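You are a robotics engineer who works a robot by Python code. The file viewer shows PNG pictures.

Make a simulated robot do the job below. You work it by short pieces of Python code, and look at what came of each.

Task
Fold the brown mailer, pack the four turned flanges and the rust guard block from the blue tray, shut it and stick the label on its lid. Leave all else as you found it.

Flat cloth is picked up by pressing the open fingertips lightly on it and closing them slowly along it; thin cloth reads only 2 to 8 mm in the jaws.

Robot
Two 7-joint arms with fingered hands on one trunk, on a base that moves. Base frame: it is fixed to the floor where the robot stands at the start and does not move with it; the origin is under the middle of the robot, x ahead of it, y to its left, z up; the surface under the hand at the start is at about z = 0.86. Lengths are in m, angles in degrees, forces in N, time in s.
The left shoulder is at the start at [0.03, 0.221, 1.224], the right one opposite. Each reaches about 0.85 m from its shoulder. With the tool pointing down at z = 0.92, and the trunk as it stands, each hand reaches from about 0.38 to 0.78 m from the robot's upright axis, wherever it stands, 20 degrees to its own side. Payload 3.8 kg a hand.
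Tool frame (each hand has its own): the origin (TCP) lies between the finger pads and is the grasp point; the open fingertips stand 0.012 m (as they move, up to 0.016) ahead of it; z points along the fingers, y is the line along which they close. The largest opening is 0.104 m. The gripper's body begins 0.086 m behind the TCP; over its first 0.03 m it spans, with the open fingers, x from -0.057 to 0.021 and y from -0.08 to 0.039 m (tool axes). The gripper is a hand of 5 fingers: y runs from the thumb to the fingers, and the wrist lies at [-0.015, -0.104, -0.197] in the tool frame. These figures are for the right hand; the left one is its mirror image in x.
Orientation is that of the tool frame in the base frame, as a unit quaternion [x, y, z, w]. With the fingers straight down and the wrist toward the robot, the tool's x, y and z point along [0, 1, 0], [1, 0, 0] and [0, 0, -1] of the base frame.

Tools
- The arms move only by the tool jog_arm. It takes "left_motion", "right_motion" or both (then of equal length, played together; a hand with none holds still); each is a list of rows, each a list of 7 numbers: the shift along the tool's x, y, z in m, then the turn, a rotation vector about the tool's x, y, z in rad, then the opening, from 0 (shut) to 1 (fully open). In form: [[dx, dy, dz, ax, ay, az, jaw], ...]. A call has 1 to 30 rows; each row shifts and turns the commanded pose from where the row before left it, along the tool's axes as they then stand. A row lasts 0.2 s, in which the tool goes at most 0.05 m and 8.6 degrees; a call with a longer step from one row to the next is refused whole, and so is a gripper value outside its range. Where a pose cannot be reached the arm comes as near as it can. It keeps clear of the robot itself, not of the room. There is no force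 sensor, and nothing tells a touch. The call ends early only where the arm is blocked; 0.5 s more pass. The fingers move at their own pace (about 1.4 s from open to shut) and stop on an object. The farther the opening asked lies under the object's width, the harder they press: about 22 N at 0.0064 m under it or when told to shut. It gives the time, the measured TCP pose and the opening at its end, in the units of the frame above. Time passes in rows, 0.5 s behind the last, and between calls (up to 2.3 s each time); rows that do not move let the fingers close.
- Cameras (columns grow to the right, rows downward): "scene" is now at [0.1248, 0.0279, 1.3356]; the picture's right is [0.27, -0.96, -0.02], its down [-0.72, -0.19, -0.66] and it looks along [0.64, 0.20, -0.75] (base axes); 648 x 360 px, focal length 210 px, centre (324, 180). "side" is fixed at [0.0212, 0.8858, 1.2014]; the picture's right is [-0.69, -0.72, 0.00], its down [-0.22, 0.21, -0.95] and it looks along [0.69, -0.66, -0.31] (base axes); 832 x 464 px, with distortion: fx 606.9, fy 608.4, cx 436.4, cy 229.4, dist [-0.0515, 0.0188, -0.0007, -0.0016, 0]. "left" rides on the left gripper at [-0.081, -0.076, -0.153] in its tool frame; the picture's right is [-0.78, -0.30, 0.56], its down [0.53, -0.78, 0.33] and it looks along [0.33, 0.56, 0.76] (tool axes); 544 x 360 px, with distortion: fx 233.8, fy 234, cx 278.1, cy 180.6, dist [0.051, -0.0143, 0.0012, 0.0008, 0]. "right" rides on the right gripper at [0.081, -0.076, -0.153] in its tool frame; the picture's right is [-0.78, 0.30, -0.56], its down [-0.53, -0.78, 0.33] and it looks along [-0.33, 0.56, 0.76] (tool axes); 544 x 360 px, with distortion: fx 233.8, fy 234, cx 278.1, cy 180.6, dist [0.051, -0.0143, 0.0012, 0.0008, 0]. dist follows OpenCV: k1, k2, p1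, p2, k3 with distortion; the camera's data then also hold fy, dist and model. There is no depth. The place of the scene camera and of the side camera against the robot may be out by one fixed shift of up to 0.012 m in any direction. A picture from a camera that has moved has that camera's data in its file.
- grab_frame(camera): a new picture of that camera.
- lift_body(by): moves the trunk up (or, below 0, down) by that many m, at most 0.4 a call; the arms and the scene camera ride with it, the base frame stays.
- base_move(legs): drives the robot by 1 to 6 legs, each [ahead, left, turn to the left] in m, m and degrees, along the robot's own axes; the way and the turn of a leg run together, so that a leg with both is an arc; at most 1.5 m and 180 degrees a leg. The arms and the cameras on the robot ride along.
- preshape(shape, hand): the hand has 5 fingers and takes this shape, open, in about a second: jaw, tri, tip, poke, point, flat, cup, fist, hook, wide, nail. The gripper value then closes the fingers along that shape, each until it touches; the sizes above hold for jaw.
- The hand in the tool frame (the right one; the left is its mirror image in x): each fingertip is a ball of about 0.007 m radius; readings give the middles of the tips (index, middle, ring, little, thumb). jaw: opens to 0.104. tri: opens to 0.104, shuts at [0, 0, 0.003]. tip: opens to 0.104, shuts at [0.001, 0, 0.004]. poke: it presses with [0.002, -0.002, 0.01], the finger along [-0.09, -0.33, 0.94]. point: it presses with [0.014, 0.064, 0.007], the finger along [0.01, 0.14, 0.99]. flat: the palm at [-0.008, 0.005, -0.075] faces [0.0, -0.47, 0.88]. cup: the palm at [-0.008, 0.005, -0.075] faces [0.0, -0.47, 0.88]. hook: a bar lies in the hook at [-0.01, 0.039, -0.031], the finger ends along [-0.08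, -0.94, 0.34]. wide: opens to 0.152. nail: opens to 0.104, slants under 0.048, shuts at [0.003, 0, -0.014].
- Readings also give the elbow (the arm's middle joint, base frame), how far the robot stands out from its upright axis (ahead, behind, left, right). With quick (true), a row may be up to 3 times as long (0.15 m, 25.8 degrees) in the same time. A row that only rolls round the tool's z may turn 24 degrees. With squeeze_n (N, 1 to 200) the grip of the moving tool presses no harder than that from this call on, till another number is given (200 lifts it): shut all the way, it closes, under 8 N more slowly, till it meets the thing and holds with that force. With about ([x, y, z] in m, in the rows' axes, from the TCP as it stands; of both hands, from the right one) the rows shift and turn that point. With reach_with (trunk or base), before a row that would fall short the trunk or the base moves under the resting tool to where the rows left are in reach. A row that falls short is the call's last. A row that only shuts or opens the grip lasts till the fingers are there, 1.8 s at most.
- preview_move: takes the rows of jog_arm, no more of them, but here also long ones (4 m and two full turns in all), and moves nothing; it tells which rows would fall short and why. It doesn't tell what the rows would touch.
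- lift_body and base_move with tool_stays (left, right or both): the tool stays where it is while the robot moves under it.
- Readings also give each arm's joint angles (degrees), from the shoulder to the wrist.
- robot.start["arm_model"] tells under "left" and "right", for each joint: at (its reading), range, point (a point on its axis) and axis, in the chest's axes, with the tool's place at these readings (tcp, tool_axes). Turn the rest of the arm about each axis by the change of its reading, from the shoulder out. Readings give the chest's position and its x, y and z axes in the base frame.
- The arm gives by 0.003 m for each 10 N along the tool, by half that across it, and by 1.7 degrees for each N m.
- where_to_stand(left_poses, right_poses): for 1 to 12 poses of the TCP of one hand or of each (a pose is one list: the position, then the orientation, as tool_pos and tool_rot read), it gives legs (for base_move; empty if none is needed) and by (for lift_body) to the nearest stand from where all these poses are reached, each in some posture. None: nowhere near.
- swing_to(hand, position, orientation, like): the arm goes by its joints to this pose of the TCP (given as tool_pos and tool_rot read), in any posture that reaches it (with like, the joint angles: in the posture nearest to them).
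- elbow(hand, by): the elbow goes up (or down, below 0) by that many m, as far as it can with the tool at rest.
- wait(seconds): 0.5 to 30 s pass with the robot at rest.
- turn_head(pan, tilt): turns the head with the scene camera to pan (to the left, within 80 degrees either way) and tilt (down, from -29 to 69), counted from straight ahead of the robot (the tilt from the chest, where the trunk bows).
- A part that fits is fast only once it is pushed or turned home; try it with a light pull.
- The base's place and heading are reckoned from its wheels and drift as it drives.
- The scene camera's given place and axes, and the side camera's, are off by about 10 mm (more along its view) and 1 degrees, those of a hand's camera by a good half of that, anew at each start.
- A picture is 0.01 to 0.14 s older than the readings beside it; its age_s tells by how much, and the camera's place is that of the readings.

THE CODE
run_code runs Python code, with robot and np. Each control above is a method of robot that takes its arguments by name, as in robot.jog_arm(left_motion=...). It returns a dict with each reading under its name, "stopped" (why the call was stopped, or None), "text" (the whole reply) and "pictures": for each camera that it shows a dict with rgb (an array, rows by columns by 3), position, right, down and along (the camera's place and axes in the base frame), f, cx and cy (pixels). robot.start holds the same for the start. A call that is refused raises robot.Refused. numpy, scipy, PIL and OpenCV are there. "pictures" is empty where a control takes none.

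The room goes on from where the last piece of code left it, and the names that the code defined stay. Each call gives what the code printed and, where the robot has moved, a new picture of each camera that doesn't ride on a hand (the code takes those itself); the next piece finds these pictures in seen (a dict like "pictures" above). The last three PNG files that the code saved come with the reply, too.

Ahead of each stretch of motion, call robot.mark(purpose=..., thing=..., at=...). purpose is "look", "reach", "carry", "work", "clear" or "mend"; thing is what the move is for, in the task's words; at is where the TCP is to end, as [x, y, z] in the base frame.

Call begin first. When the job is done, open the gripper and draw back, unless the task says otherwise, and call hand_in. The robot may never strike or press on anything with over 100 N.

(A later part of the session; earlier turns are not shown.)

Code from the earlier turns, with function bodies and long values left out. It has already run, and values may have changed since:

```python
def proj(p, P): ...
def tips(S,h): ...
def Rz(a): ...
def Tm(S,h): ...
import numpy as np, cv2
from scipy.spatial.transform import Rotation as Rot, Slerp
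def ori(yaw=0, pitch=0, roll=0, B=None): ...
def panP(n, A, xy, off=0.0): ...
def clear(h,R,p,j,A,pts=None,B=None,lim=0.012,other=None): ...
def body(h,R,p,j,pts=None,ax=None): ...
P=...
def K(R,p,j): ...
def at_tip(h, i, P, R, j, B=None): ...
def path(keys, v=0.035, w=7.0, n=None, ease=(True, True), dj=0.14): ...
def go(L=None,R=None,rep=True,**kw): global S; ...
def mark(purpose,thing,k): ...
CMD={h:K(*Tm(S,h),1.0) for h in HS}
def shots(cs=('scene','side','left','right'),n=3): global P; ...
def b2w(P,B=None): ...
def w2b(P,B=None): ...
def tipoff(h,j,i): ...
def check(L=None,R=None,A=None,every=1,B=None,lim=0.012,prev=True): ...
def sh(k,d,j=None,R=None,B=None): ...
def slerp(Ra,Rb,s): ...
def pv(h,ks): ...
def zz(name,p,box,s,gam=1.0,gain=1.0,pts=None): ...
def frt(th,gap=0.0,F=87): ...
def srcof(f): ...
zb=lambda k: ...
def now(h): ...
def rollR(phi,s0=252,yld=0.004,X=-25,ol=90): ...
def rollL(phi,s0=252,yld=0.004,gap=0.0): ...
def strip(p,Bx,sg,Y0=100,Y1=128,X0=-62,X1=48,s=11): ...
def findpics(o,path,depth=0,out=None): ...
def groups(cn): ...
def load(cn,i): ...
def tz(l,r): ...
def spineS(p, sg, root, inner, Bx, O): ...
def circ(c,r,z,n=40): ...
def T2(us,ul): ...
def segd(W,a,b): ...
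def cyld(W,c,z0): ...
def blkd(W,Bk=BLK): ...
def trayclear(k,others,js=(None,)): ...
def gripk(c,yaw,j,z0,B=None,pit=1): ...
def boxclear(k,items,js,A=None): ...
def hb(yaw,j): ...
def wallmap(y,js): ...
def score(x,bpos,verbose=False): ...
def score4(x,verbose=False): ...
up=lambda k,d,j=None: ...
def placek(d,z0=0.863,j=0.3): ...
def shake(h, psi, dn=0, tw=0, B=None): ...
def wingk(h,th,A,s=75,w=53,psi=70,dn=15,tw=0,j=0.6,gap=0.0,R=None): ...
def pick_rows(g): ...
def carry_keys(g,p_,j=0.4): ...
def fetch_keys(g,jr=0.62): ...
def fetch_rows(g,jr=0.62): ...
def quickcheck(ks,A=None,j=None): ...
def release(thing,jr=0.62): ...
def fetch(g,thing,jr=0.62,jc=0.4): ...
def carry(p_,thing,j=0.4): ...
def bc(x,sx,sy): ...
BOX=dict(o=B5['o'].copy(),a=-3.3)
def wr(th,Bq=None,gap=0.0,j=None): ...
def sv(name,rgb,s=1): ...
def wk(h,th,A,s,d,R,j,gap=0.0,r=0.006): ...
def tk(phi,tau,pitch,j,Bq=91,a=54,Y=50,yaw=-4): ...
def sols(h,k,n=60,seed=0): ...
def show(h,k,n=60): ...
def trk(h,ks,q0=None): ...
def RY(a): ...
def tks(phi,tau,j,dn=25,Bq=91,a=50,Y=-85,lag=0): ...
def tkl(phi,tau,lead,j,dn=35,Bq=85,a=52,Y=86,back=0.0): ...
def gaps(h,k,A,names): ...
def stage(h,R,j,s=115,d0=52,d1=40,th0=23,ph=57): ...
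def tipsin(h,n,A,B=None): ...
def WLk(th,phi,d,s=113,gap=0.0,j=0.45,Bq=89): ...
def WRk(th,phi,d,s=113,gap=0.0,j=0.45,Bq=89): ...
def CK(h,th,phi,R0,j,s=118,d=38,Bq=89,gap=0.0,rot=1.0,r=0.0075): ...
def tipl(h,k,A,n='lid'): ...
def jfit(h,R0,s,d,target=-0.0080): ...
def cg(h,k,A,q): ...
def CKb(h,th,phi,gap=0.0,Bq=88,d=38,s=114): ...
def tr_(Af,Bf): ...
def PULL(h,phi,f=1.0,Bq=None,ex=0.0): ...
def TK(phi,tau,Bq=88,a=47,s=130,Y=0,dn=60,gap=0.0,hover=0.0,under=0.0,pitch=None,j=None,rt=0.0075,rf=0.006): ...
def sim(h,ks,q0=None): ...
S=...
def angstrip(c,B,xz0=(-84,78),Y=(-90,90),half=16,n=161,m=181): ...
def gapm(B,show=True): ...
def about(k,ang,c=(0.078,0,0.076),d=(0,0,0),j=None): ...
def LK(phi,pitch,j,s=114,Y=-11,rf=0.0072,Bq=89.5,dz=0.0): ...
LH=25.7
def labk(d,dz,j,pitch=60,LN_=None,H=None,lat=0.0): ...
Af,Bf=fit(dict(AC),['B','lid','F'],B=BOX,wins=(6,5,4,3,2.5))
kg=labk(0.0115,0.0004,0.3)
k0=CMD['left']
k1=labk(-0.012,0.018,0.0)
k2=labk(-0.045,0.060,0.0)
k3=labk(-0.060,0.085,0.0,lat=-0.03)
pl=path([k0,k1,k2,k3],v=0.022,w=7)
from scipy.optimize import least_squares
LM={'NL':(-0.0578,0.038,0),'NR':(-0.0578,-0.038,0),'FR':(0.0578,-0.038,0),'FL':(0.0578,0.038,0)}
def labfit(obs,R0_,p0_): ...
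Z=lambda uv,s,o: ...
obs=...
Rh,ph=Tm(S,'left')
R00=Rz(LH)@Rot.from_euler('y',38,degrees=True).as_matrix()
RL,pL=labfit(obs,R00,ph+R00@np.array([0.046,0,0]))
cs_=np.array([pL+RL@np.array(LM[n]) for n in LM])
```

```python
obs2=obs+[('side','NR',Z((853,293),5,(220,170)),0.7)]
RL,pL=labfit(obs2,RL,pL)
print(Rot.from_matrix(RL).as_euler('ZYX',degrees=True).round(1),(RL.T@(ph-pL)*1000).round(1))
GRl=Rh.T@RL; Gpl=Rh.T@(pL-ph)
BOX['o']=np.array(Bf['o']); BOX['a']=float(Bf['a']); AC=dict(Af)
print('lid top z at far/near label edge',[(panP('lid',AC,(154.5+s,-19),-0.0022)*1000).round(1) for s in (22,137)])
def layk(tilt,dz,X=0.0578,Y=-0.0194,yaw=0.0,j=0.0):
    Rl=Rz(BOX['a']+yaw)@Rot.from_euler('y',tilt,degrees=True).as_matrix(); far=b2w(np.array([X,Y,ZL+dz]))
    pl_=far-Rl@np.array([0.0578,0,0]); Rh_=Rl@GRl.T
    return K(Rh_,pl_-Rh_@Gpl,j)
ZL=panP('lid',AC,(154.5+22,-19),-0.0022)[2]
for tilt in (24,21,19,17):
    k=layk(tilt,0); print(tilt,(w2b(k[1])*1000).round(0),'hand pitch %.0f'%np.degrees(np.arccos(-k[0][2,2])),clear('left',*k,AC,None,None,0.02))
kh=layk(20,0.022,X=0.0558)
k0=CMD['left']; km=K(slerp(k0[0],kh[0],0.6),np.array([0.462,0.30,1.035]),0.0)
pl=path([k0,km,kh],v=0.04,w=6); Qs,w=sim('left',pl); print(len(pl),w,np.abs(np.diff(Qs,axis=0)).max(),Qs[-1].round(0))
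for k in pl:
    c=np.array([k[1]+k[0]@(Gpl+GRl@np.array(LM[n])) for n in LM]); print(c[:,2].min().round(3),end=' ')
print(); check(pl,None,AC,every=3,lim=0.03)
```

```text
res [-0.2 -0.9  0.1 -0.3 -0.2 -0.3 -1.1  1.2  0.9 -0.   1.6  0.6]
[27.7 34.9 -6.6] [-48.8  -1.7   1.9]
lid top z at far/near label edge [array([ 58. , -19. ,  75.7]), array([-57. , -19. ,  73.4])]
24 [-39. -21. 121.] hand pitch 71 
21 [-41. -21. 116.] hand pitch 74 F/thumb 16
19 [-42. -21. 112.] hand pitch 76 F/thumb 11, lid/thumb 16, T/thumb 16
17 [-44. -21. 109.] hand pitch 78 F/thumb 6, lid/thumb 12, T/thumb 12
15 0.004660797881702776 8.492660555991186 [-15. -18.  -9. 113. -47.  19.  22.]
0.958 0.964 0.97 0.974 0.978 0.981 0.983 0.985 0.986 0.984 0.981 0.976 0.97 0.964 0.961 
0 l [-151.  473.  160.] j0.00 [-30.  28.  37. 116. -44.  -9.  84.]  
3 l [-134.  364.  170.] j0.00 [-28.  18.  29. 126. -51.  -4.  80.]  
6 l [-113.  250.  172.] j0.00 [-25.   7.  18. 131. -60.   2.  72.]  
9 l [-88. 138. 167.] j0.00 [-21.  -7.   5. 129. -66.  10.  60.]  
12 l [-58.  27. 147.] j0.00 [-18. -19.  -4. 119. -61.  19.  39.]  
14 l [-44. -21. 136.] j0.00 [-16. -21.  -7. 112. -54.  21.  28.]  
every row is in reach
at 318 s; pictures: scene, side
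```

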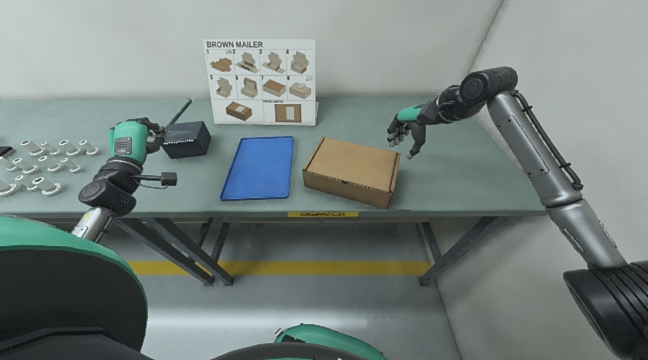

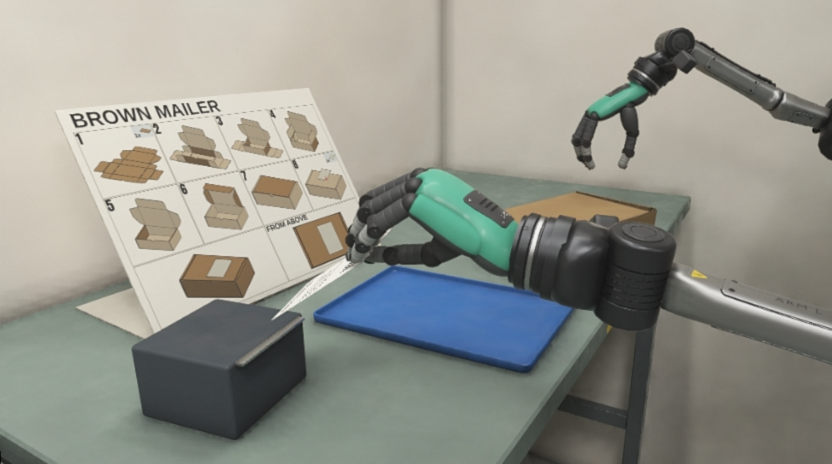

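```python
mark('carry','label',layk(18,0)[1:2] and layk(18,0))
go(pl,None)
print(S['left_fingertips'])
shots(n=4)
Rh,ph=Tm(S,'left'); cs_=np.array([ph+Rh@(Gpl+GRl@np.array(LM[n])) for n in LM])
for nm,c,box,s in (('a.png','left',(220,120,460,340),4),('b.png','right',(80,40,340,280),4),('c.png','scene',(300,120,410,215),9)):
    zz(nm,P[c],box,s,pts=[(tuple(u),(255,0,0)) for u in np.asarray(proj(P[c],cs_))[:,:2]])
print((w2b(cs_)*1000).round(1))
```

```text
left box [-41.5 -22.3 136.9] off cmd (box axes, mm) [ 2.2 -1.2  1. ] 0.2 deg w 0.0 [-1.9, 17.2, -31.5, 112.2, -110.4, -28.0, 108.2] elbow [-0.33  0.5   0.08]
right box [  22.4 -120.7  137.2] off cmd (box axes, mm) [ 1.3 -0.9  2.2] 0.2 deg w 0.042 [55.3, 20.6, -38.7, 88.3, 51.6, -80.2, -5.6] elbow [-0.27 -0.15  0.21]
t 321.8 stopped None chest [-0.0096, -0.0001, 1.2244] [0.0024, -0.0018, -0.0]
[[-0.0061, 0.0037, 0.0052], [0.0091, 0.004, 0.0024], [0.0268, 0.0018, -0.0002], [0.0437, 0.002, -0.012], [-0.0011, -0.0068, 0.002]]
[[-50.7  17.3 138.1]
 [-50.5 -58.7 138.3]
 [ 58.1 -58.4  98.8]
 [ 57.9  17.6  98.6]]
at 322 s; pictures: scene, side, a.png, b.png, c.png
```

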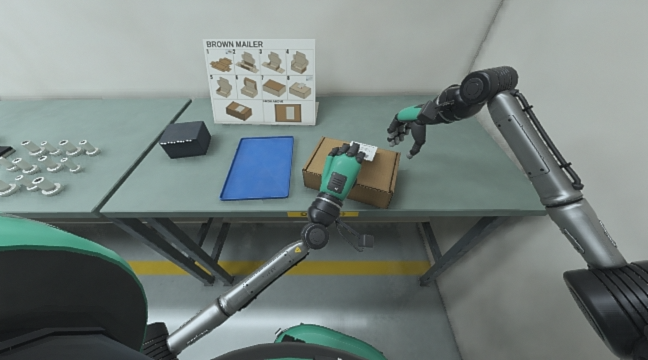

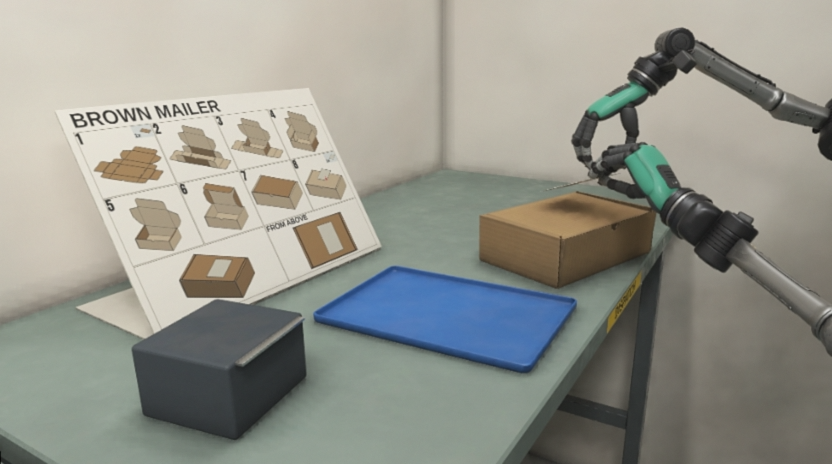

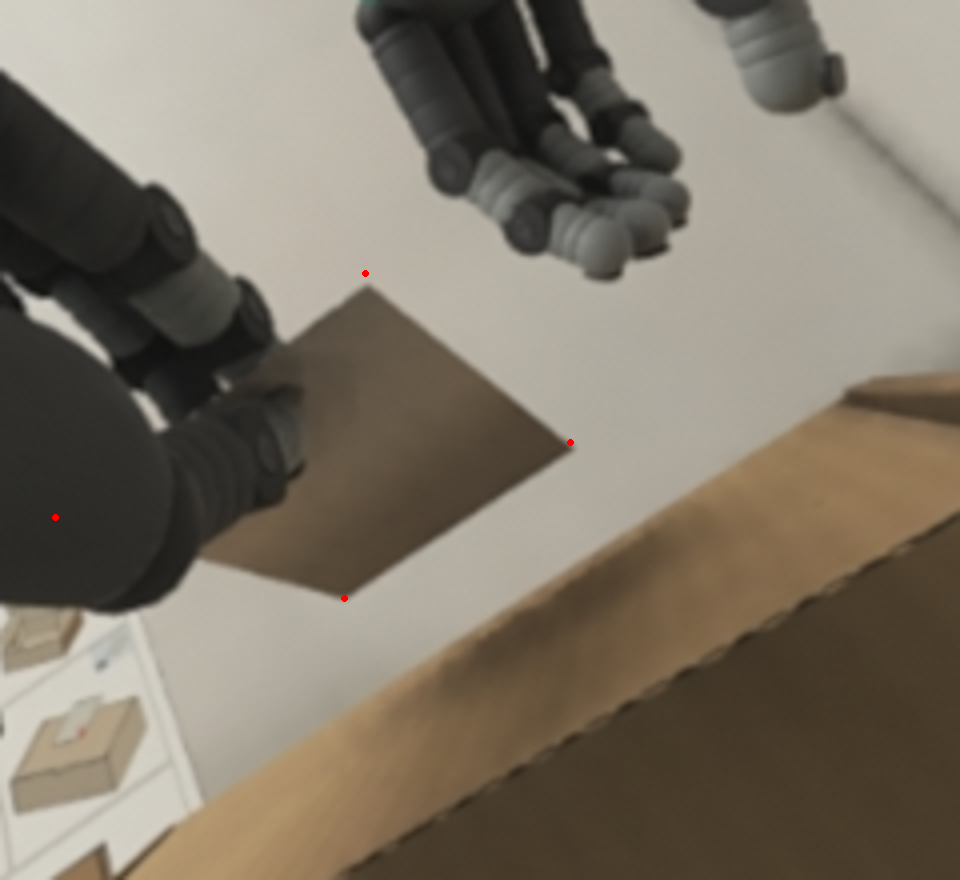

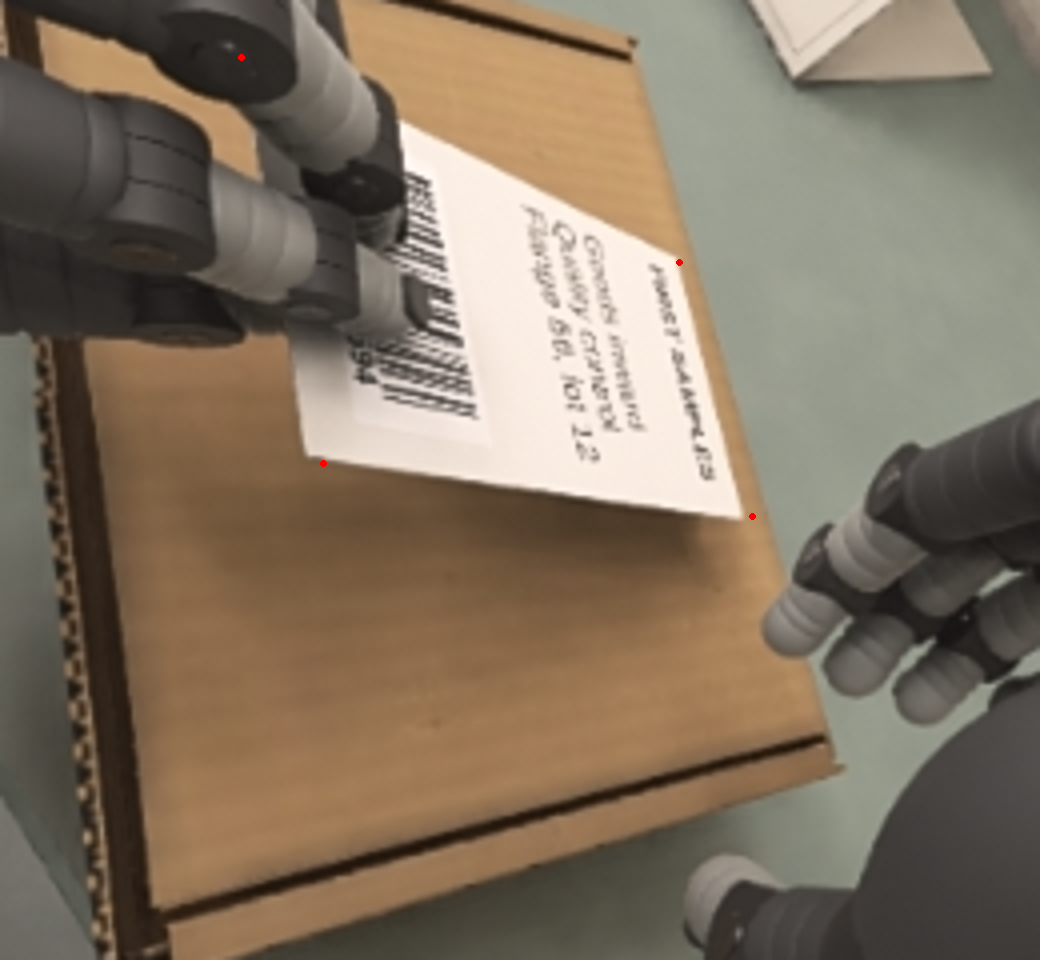

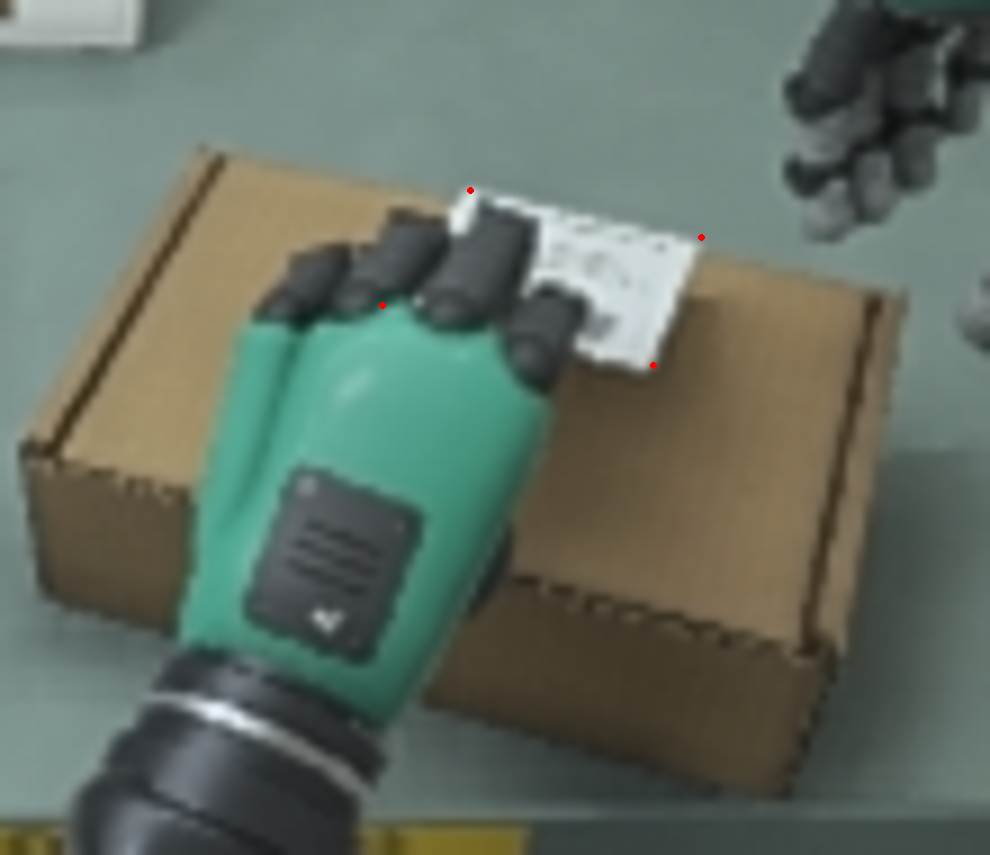

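```python
obs=[('left','NR',Z((368,285),4,(220,120)),1),('left','FR',Z((577,449),4,(220,120)),1),('left','FL',Z((344,598),4,(220,120)),1),
     ('right','NR',Z((305,455),4,(80,40)),0.5),('right','FR',Z((744,520),4,(80,40)),0.5),('right','FL',Z((679,259),4,(80,40)),0.5),
     ('scene','FL',Z((468,186),9,(300,120)),1.5),('scene','FR',Z((700,238),9,(300,120)),1.5),('scene','NR',Z((650,373),9,(300,120)),1.5)]
RL,pL=labfit(obs,Rh@GRl,ph+Rh@Gpl)
print(Rot.from_matrix(Rz(-BOX['a'])@RL).as_euler('ZYX',degrees=True).round(1),(w2b(np.array([pL+RL@np.array(LM[n]) for n in LM]))*1000).round(1).tolist())
GRl=Rh.T@RL; Gpl=Rh.T@(pL-ph)
bl=(-0.002,0.0012,-0.001)
kl1=sh(layk(18,0.0005),bl)
pl=path([CMD['left'],kl1],n=5)
print((w2b(kl1[1])*1000).round(0),clear('left',*kl1,AC,None,None,0.02))
for roll in (-8,8):
    Rp=ori(65,-3,roll); k=at_tip('right',0,np.array([0.049,-0.019,ZL+0.007]),Rp,0.5)
    print(roll,(w2b(np.array([k[1]+k[0]@tipoff('right',0.5,i) for i in range(5)]))*1000).round(0).tolist(),pv('right',[k]),clear('right',*k,AC,None,None,0.005,body('left',*kl1)[0]))
```

```text
res [-0.5  0.2 -0.6 -0.1 -0.1 -0.3  0.7  1.1  0.1 -0.1  0.2  0.4  0.4  0.5 -0.1  0.9 -0.3  0.1]
[-0.4 19.8  1.5] [[-50.7, 18.3, 138.0], [-51.8, -57.7, 136.2], [56.9, -58.3, 97.0], [58.1, 17.6, 98.9]]
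[-44. -21. 111.] F/thumb 9, lid/thumb 15, T/thumb 15
-8 [[49.0, -19.0, 83.0], [64.0, -26.0, 84.0], [79.0, -32.0, 90.0], [91.0, -37.0, 108.0], [26.0, -81.0, 88.0]] every row is in reach lid/index_tip 1
8 [[49.0, -19.0, 83.0], [64.0, -26.0, 80.0], [80.0, -32.0, 81.0], [96.0, -39.0, 94.0], [27.0, -82.0, 86.0]] every row is in reach B/ring_tip -1, lid/middle_tip -2
at 322 s; pictures: scene, side
```

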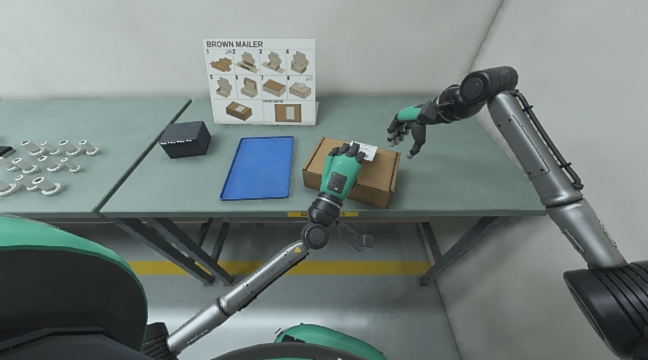

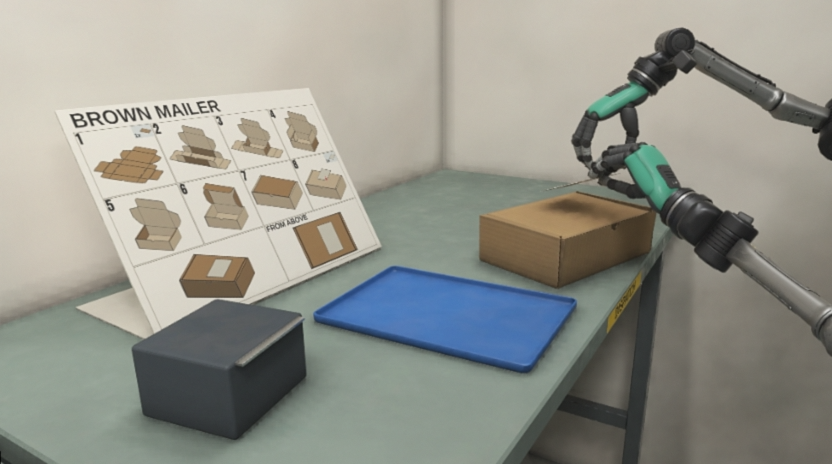

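```python
Rp=ori(65,-3,-8); br=(-0.001,0.001,-0.002)
def pin(z,X=0.049,Y=-0.019,R=None,j=0.5): return sh(at_tip('right',0,np.array([X,Y,ZL+z]),Rp if R is None else R,j),br)
pr=path([CMD['right'],pin(0.036,Y=-0.030),pin(0.016)],n=7)+[pin(0.012),pin(0.0098)]
pl=path([CMD['left'],kl1],n=6)
check(pl,pr,AC,every=4,lim=0.008,prev=True)
mark('carry','label',kl1)
go(pl,pr)
shots(n=4)
Rh,ph=Tm(S,'left'); cs_=np.array([ph+Rh@(Gpl+GRl@np.array(LM[n])) for n in LM])
print((w2b(cs_)*1000).round(1).tolist(),(w2b(np.array(tips(S,'right')))*1000).round(1)[0])
for nm,c,box,s in (('a.png','left',(220,120,460,340),4),('b.png','right',(100,60,400,330),4),('c.png','side',(500,130,690,260),6)):
    zz(nm,P[c],box,s,pts=[(tuple(u),(255,0,0)) for u in np.asarray(proj(P[c],cs_))[:,:2]])
```

```text
0 l [-44. -21. 133.] j0.00 [  -2.   18.  -32.  112. -110.  -29.  109.]  
0 r [  24. -113.  135.] j0.42 [ 57.  20. -40.  87.  52. -80.  -8.]  
4 l [-44. -21. 113.] j0.00 [   1.   21.  -37.  107. -113.  -37.  115.]  
4 r [ 39. -62. 116.] j0.50 [ 62.  12. -47.  75.  52. -76. -21.]  
8 l [-44. -21. 111.] j0.00 [   2.   23.  -39.  107. -111.  -39.  115.]  
8 r [ 39. -50.  89.] j0.50 [ 61.  11. -50.  72.  51. -72. -21.]  lid/index_tip 2
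every row is in reach
left box [-43.4 -22.4 112.8] off cmd (box axes, mm) [ 1.  -1.7  1.8] 0.2 deg w 0.0 [-0.6, 18.6, -34.9, 106.8, -116.5, -35.2, 116.7] elbow [-0.32  0.5   0.08]
right box [ 40.4 -49.6  91.8] off cmd (box axes, mm) [1.4 0.1 2.6] 0.2 deg w 0.0513 [60.0, 9.6, -47.3, 72.4, 49.3, -73.1, -21.6] elbow [-0.23 -0.09  0.22]
t 324.0 stopped None chest [-0.0095, -0.0, 1.2245] [0.0024, -0.0018, -0.0]
[[-53.2, 18.1, 112.6], [-53.1, -57.9, 112.7], [56.7, -57.9, 76.8], [56.6, 18.1, 76.6]] [ 49.9 -17.1  85.3]
at 324 s; pictures: scene, side, a.png, b.png, c.png
```

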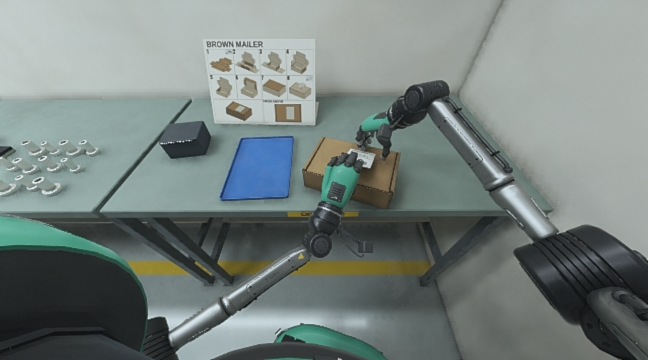

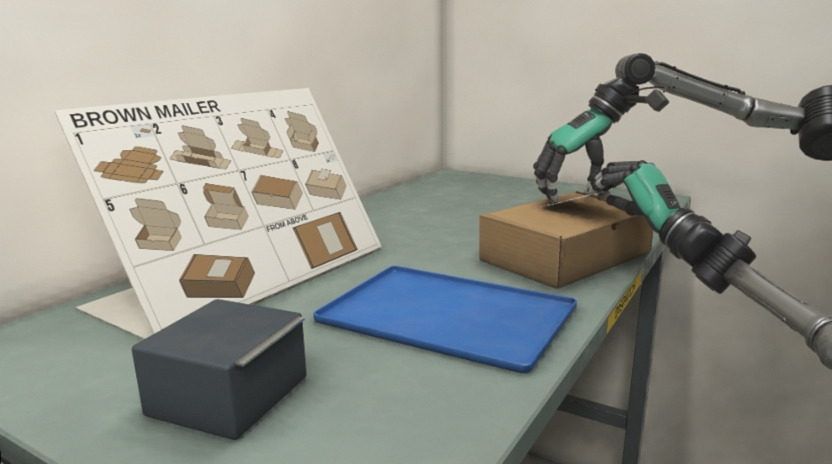

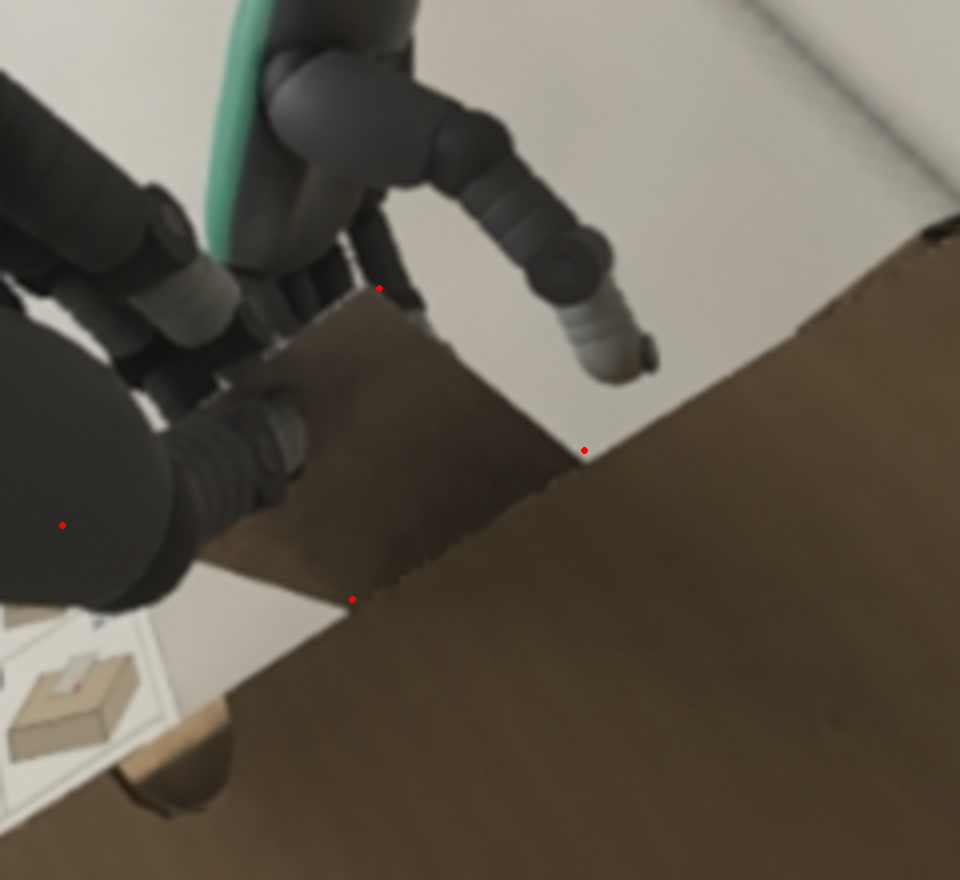

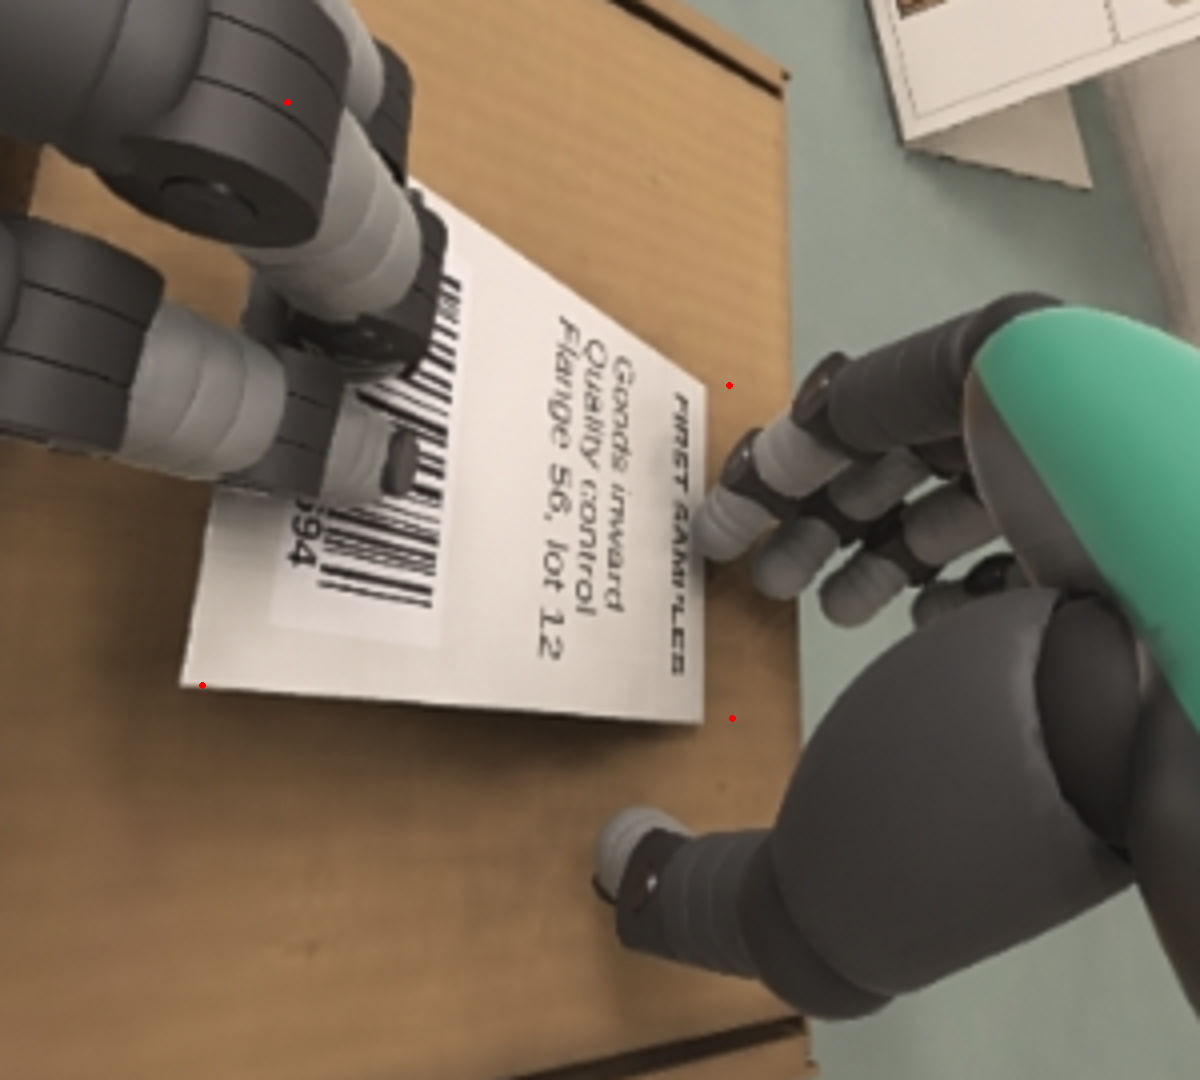

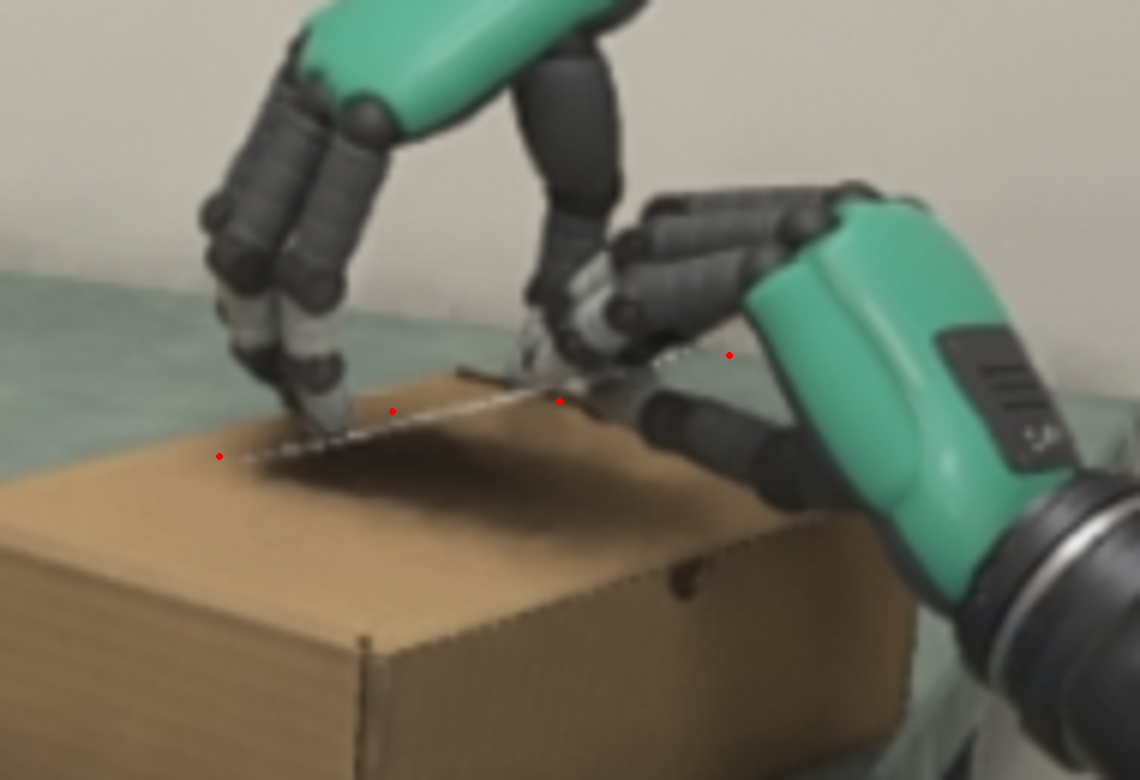

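```python
prev=dict(P)
pr=[pin(0.0085,X=0.048),pin(0.0068,X=0.0475)]
mark('work','label',pr[-1])
go(None,pr)
shots(n=4)
print((w2b(np.array(tips(S,'right')))*1000).round(1)[:2],S['left_fingertips'])
zz('a.png',prev['right'],(220,140,330,260),8)
zz('b.png',P['right'],(220,140,330,260),8)
zz('c.png',P['side'],(520,160,640,230),10)
```

```text
left box [-43.4 -22.3 112.6] off cmd (box axes, mm) [ 1.  -1.6  1.6] 0.3 deg w 0.0 [-0.5, 18.8, -34.8, 106.9, -116.5, -35.0, 116.8] elbow [-0.32  0.5   0.08]
right box [ 38.8 -49.6  90.1] off cmd (box axes, mm) [1.3 0.1 3.9] 0.5 deg w 0.0519 [59.7, 9.9, -47.3, 73.0, 49.2, -72.9, -21.4] elbow [-0.23 -0.09  0.22]
t 324.6 stopped None chest [-0.0099, -0.0003, 1.2245] [0.0024, -0.0018, -0.0]
[[ 50.1 -17.3  83.6]
 [ 63.2 -25.1  85.7]] [[-0.0061, 0.0037, 0.0052], [0.0091, 0.004, 0.0024], [0.0268, 0.0018, -0.0002], [0.0437, 0.002, -0.012], [-0.0011, -0.0068, 0.002]]
at 325 s; pictures: scene, side, a.png, b.png, c.png
```

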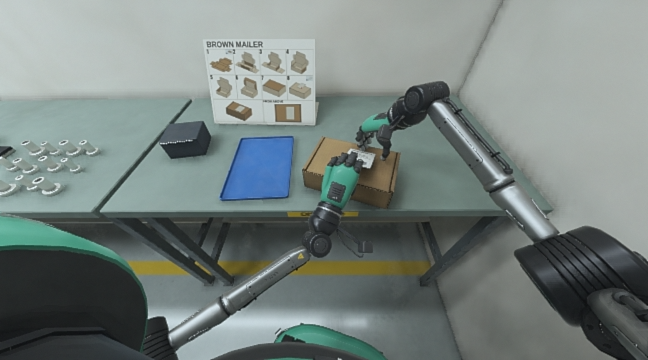

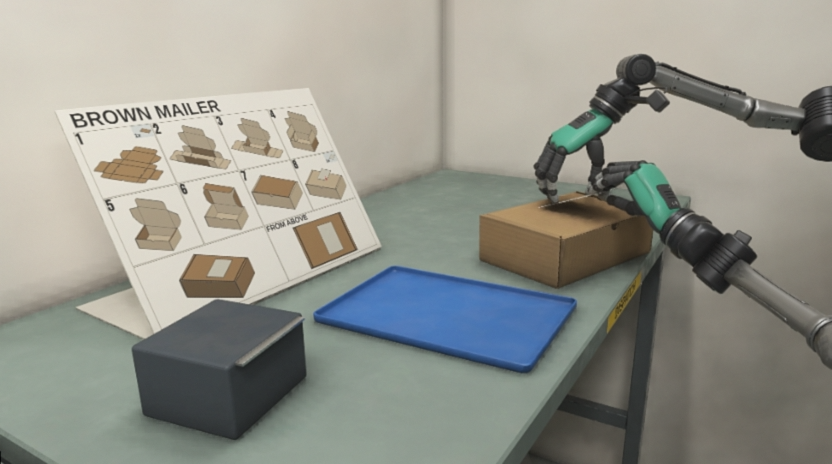

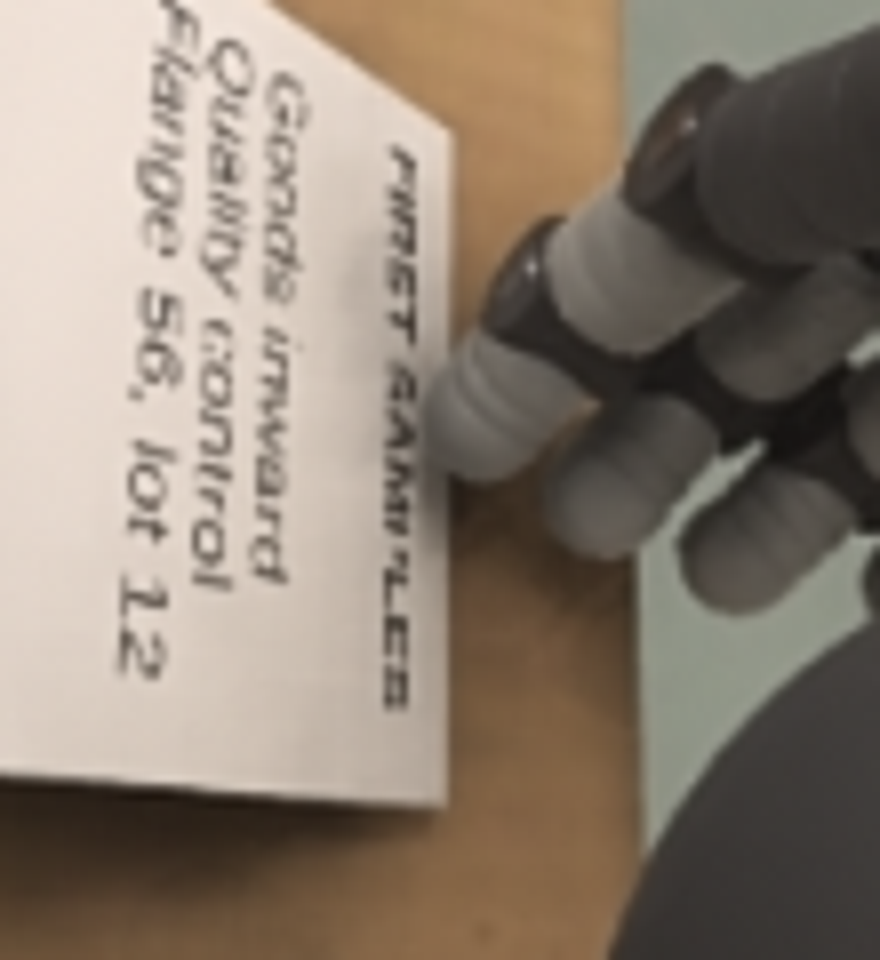

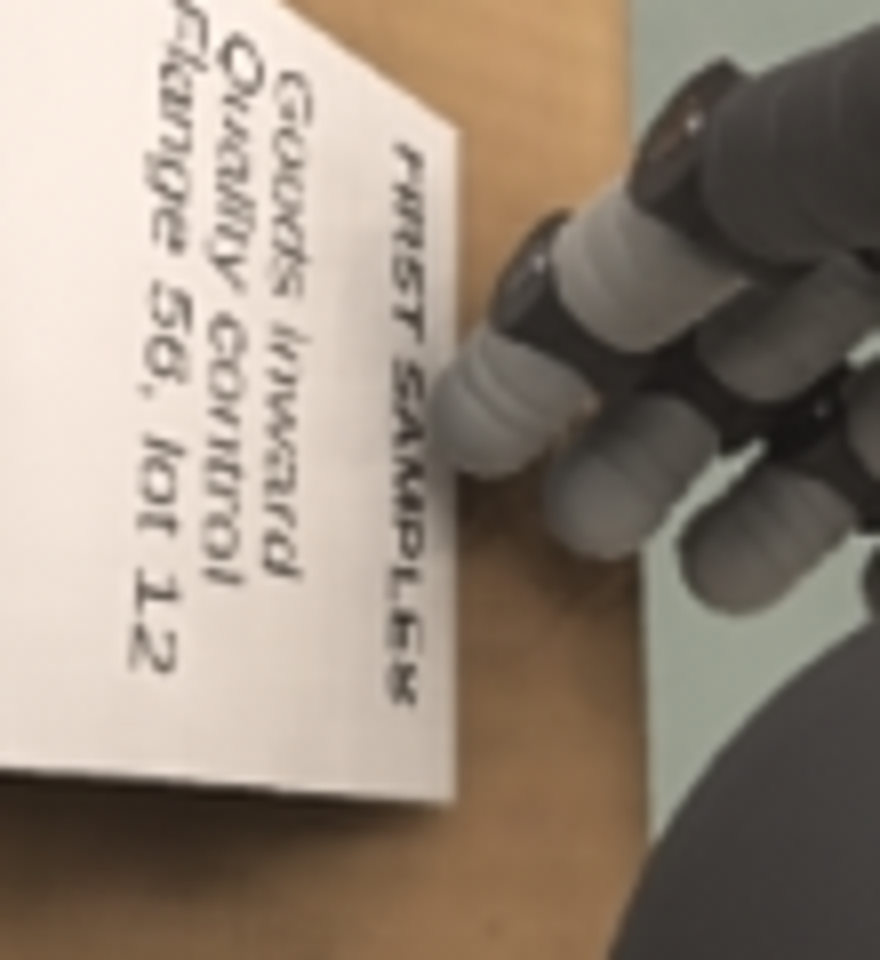

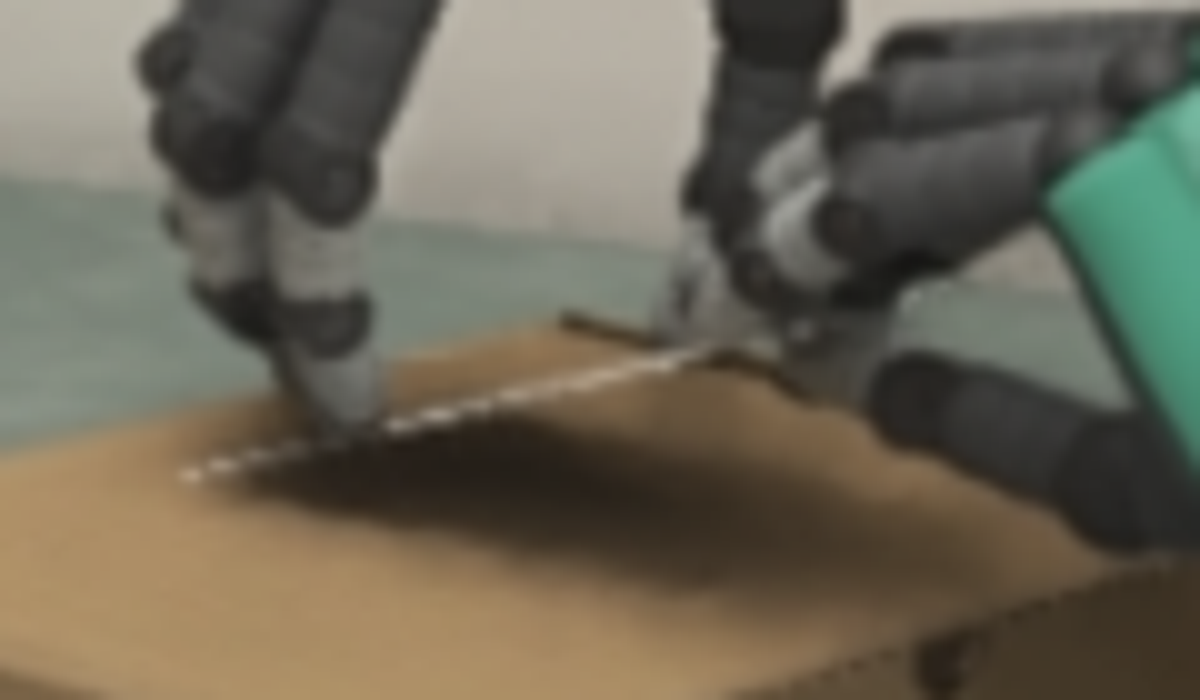

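```python
kl=CMD['left']
ko=sh(kl,(0,0,0.002),0.2)
mark('clear','label',sh(kl,(-0.06,0,0.012)))
go([ko,ko],[pin(0.0062,X=0.0475),pin(0.0058,X=0.0475)],rep=False,squeeze_n=200)
print(S['left_grip_width'],S['left_fingertips'][4])
if S['left_grip_width']>0.012:
    pl=[sh(ko,d) for d in ((-0.004,0,0),(-0.012,0,0),(-0.022,0,0.001),(-0.036,0,0.004),(-0.052,0.004,0.010))]
    go(pl,[pin(z,X=0.0475) for z in (0.0058,0.0055,0.0050,0.0046,0.0046)])
shots(n=4)
print((w2b(np.array(tips(S,'right')))*1000).round(1)[:2])
zz('b.png',P['right'],(60,60,400,330),3)
zz('c.png',P['side'],(470,140,700,300),5)
```

```text
0.0049 [-0.0008, -0.0111, 0.0039]
[[ 48.3 -17.9  83.9]
 [ 63.6 -25.1  85.8]]
at 326 s; pictures: scene, side, b.png, c.png
```

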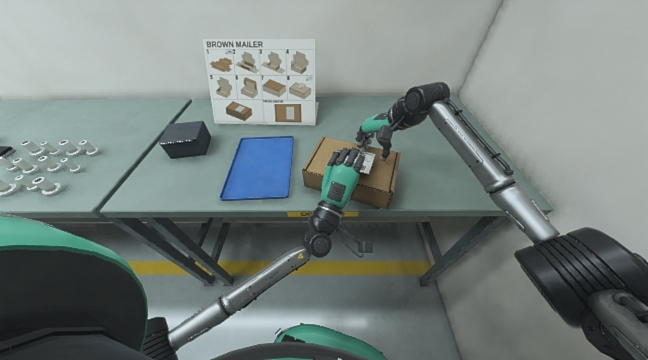

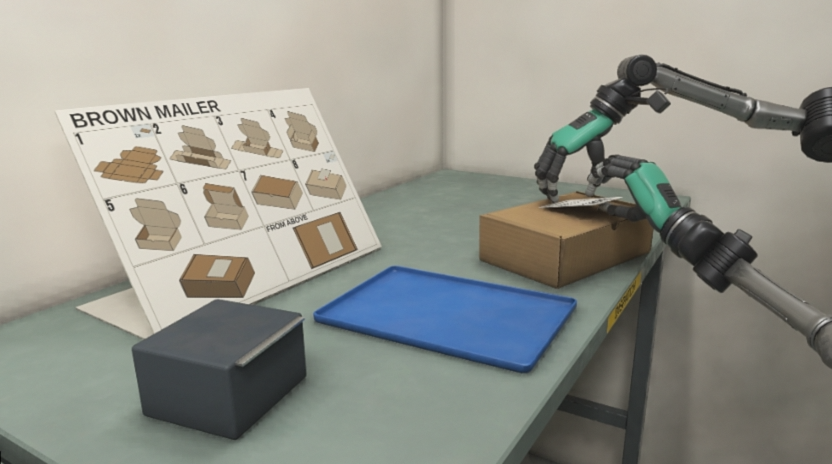

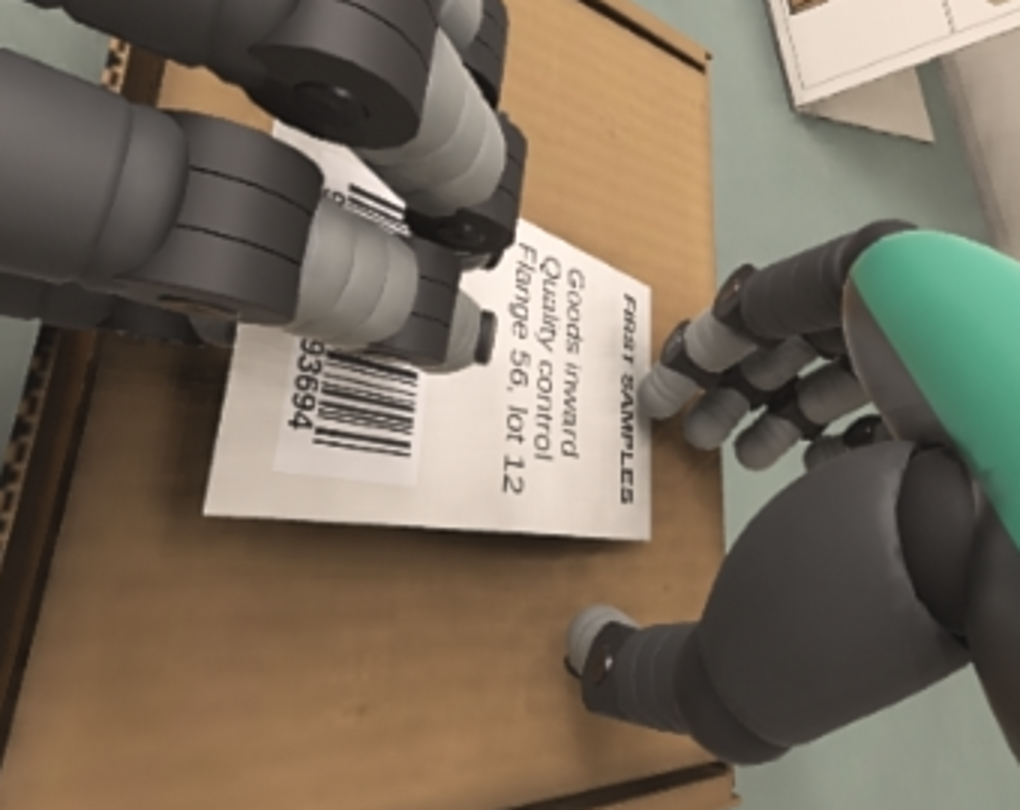

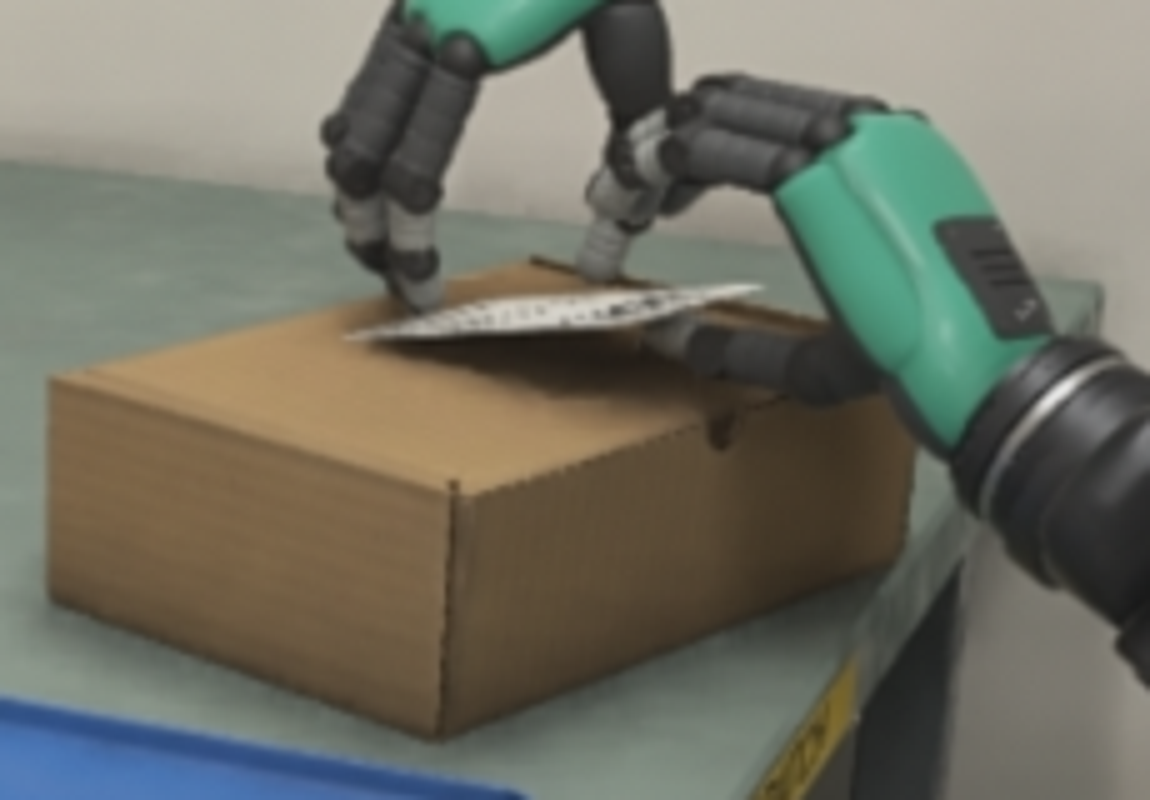

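```python
pl=[sh(ko,d) for d in ((-0.004,0,0),(-0.012,0,0),(-0.022,0,0.001),(-0.036,0,0.004),(-0.052,0.004,0.010))]
mark('clear','label',pl[-1])
go(pl,[pin(z,X=0.0475) for z in (0.0058,0.0055,0.0050,0.0046,0.0046)])
shots(n=4)
print((w2b(np.array(tips(S,'right')))*1000).round(1)[:2])
zz('b.png',P['right'],(60,60,400,330),3)
zz('c.png',P['side'],(470,140,700,300),5)
```

```text
left box [-96.4 -19.7 124.2] off cmd (box axes, mm) [-0.1 -3.   1.2] 0.2 deg w 0.0219 [-9.4, 23.2, -35.1, 117.0, -116.1, -37.1, 113.4] elbow [-0.36  0.53  0.09]
right box [ 39.  -49.2  89.4] off cmd (box axes, mm) [1.5 0.5 5.4] 0.5 deg w 0.0517 [59.3, 10.0, -47.2, 73.2, 49.2, -72.5, -21.5] elbow [-0.23 -0.1   0.22]
t 327.6 stopped None chest [-0.0098, -0.0003, 1.2245] [0.0024, -0.0018, -0.0]
[[ 48.2 -17.5  83.1]
 [ 63.5 -24.6  85.1]]
at 328 s; pictures: scene, side, b.png, c.png
```

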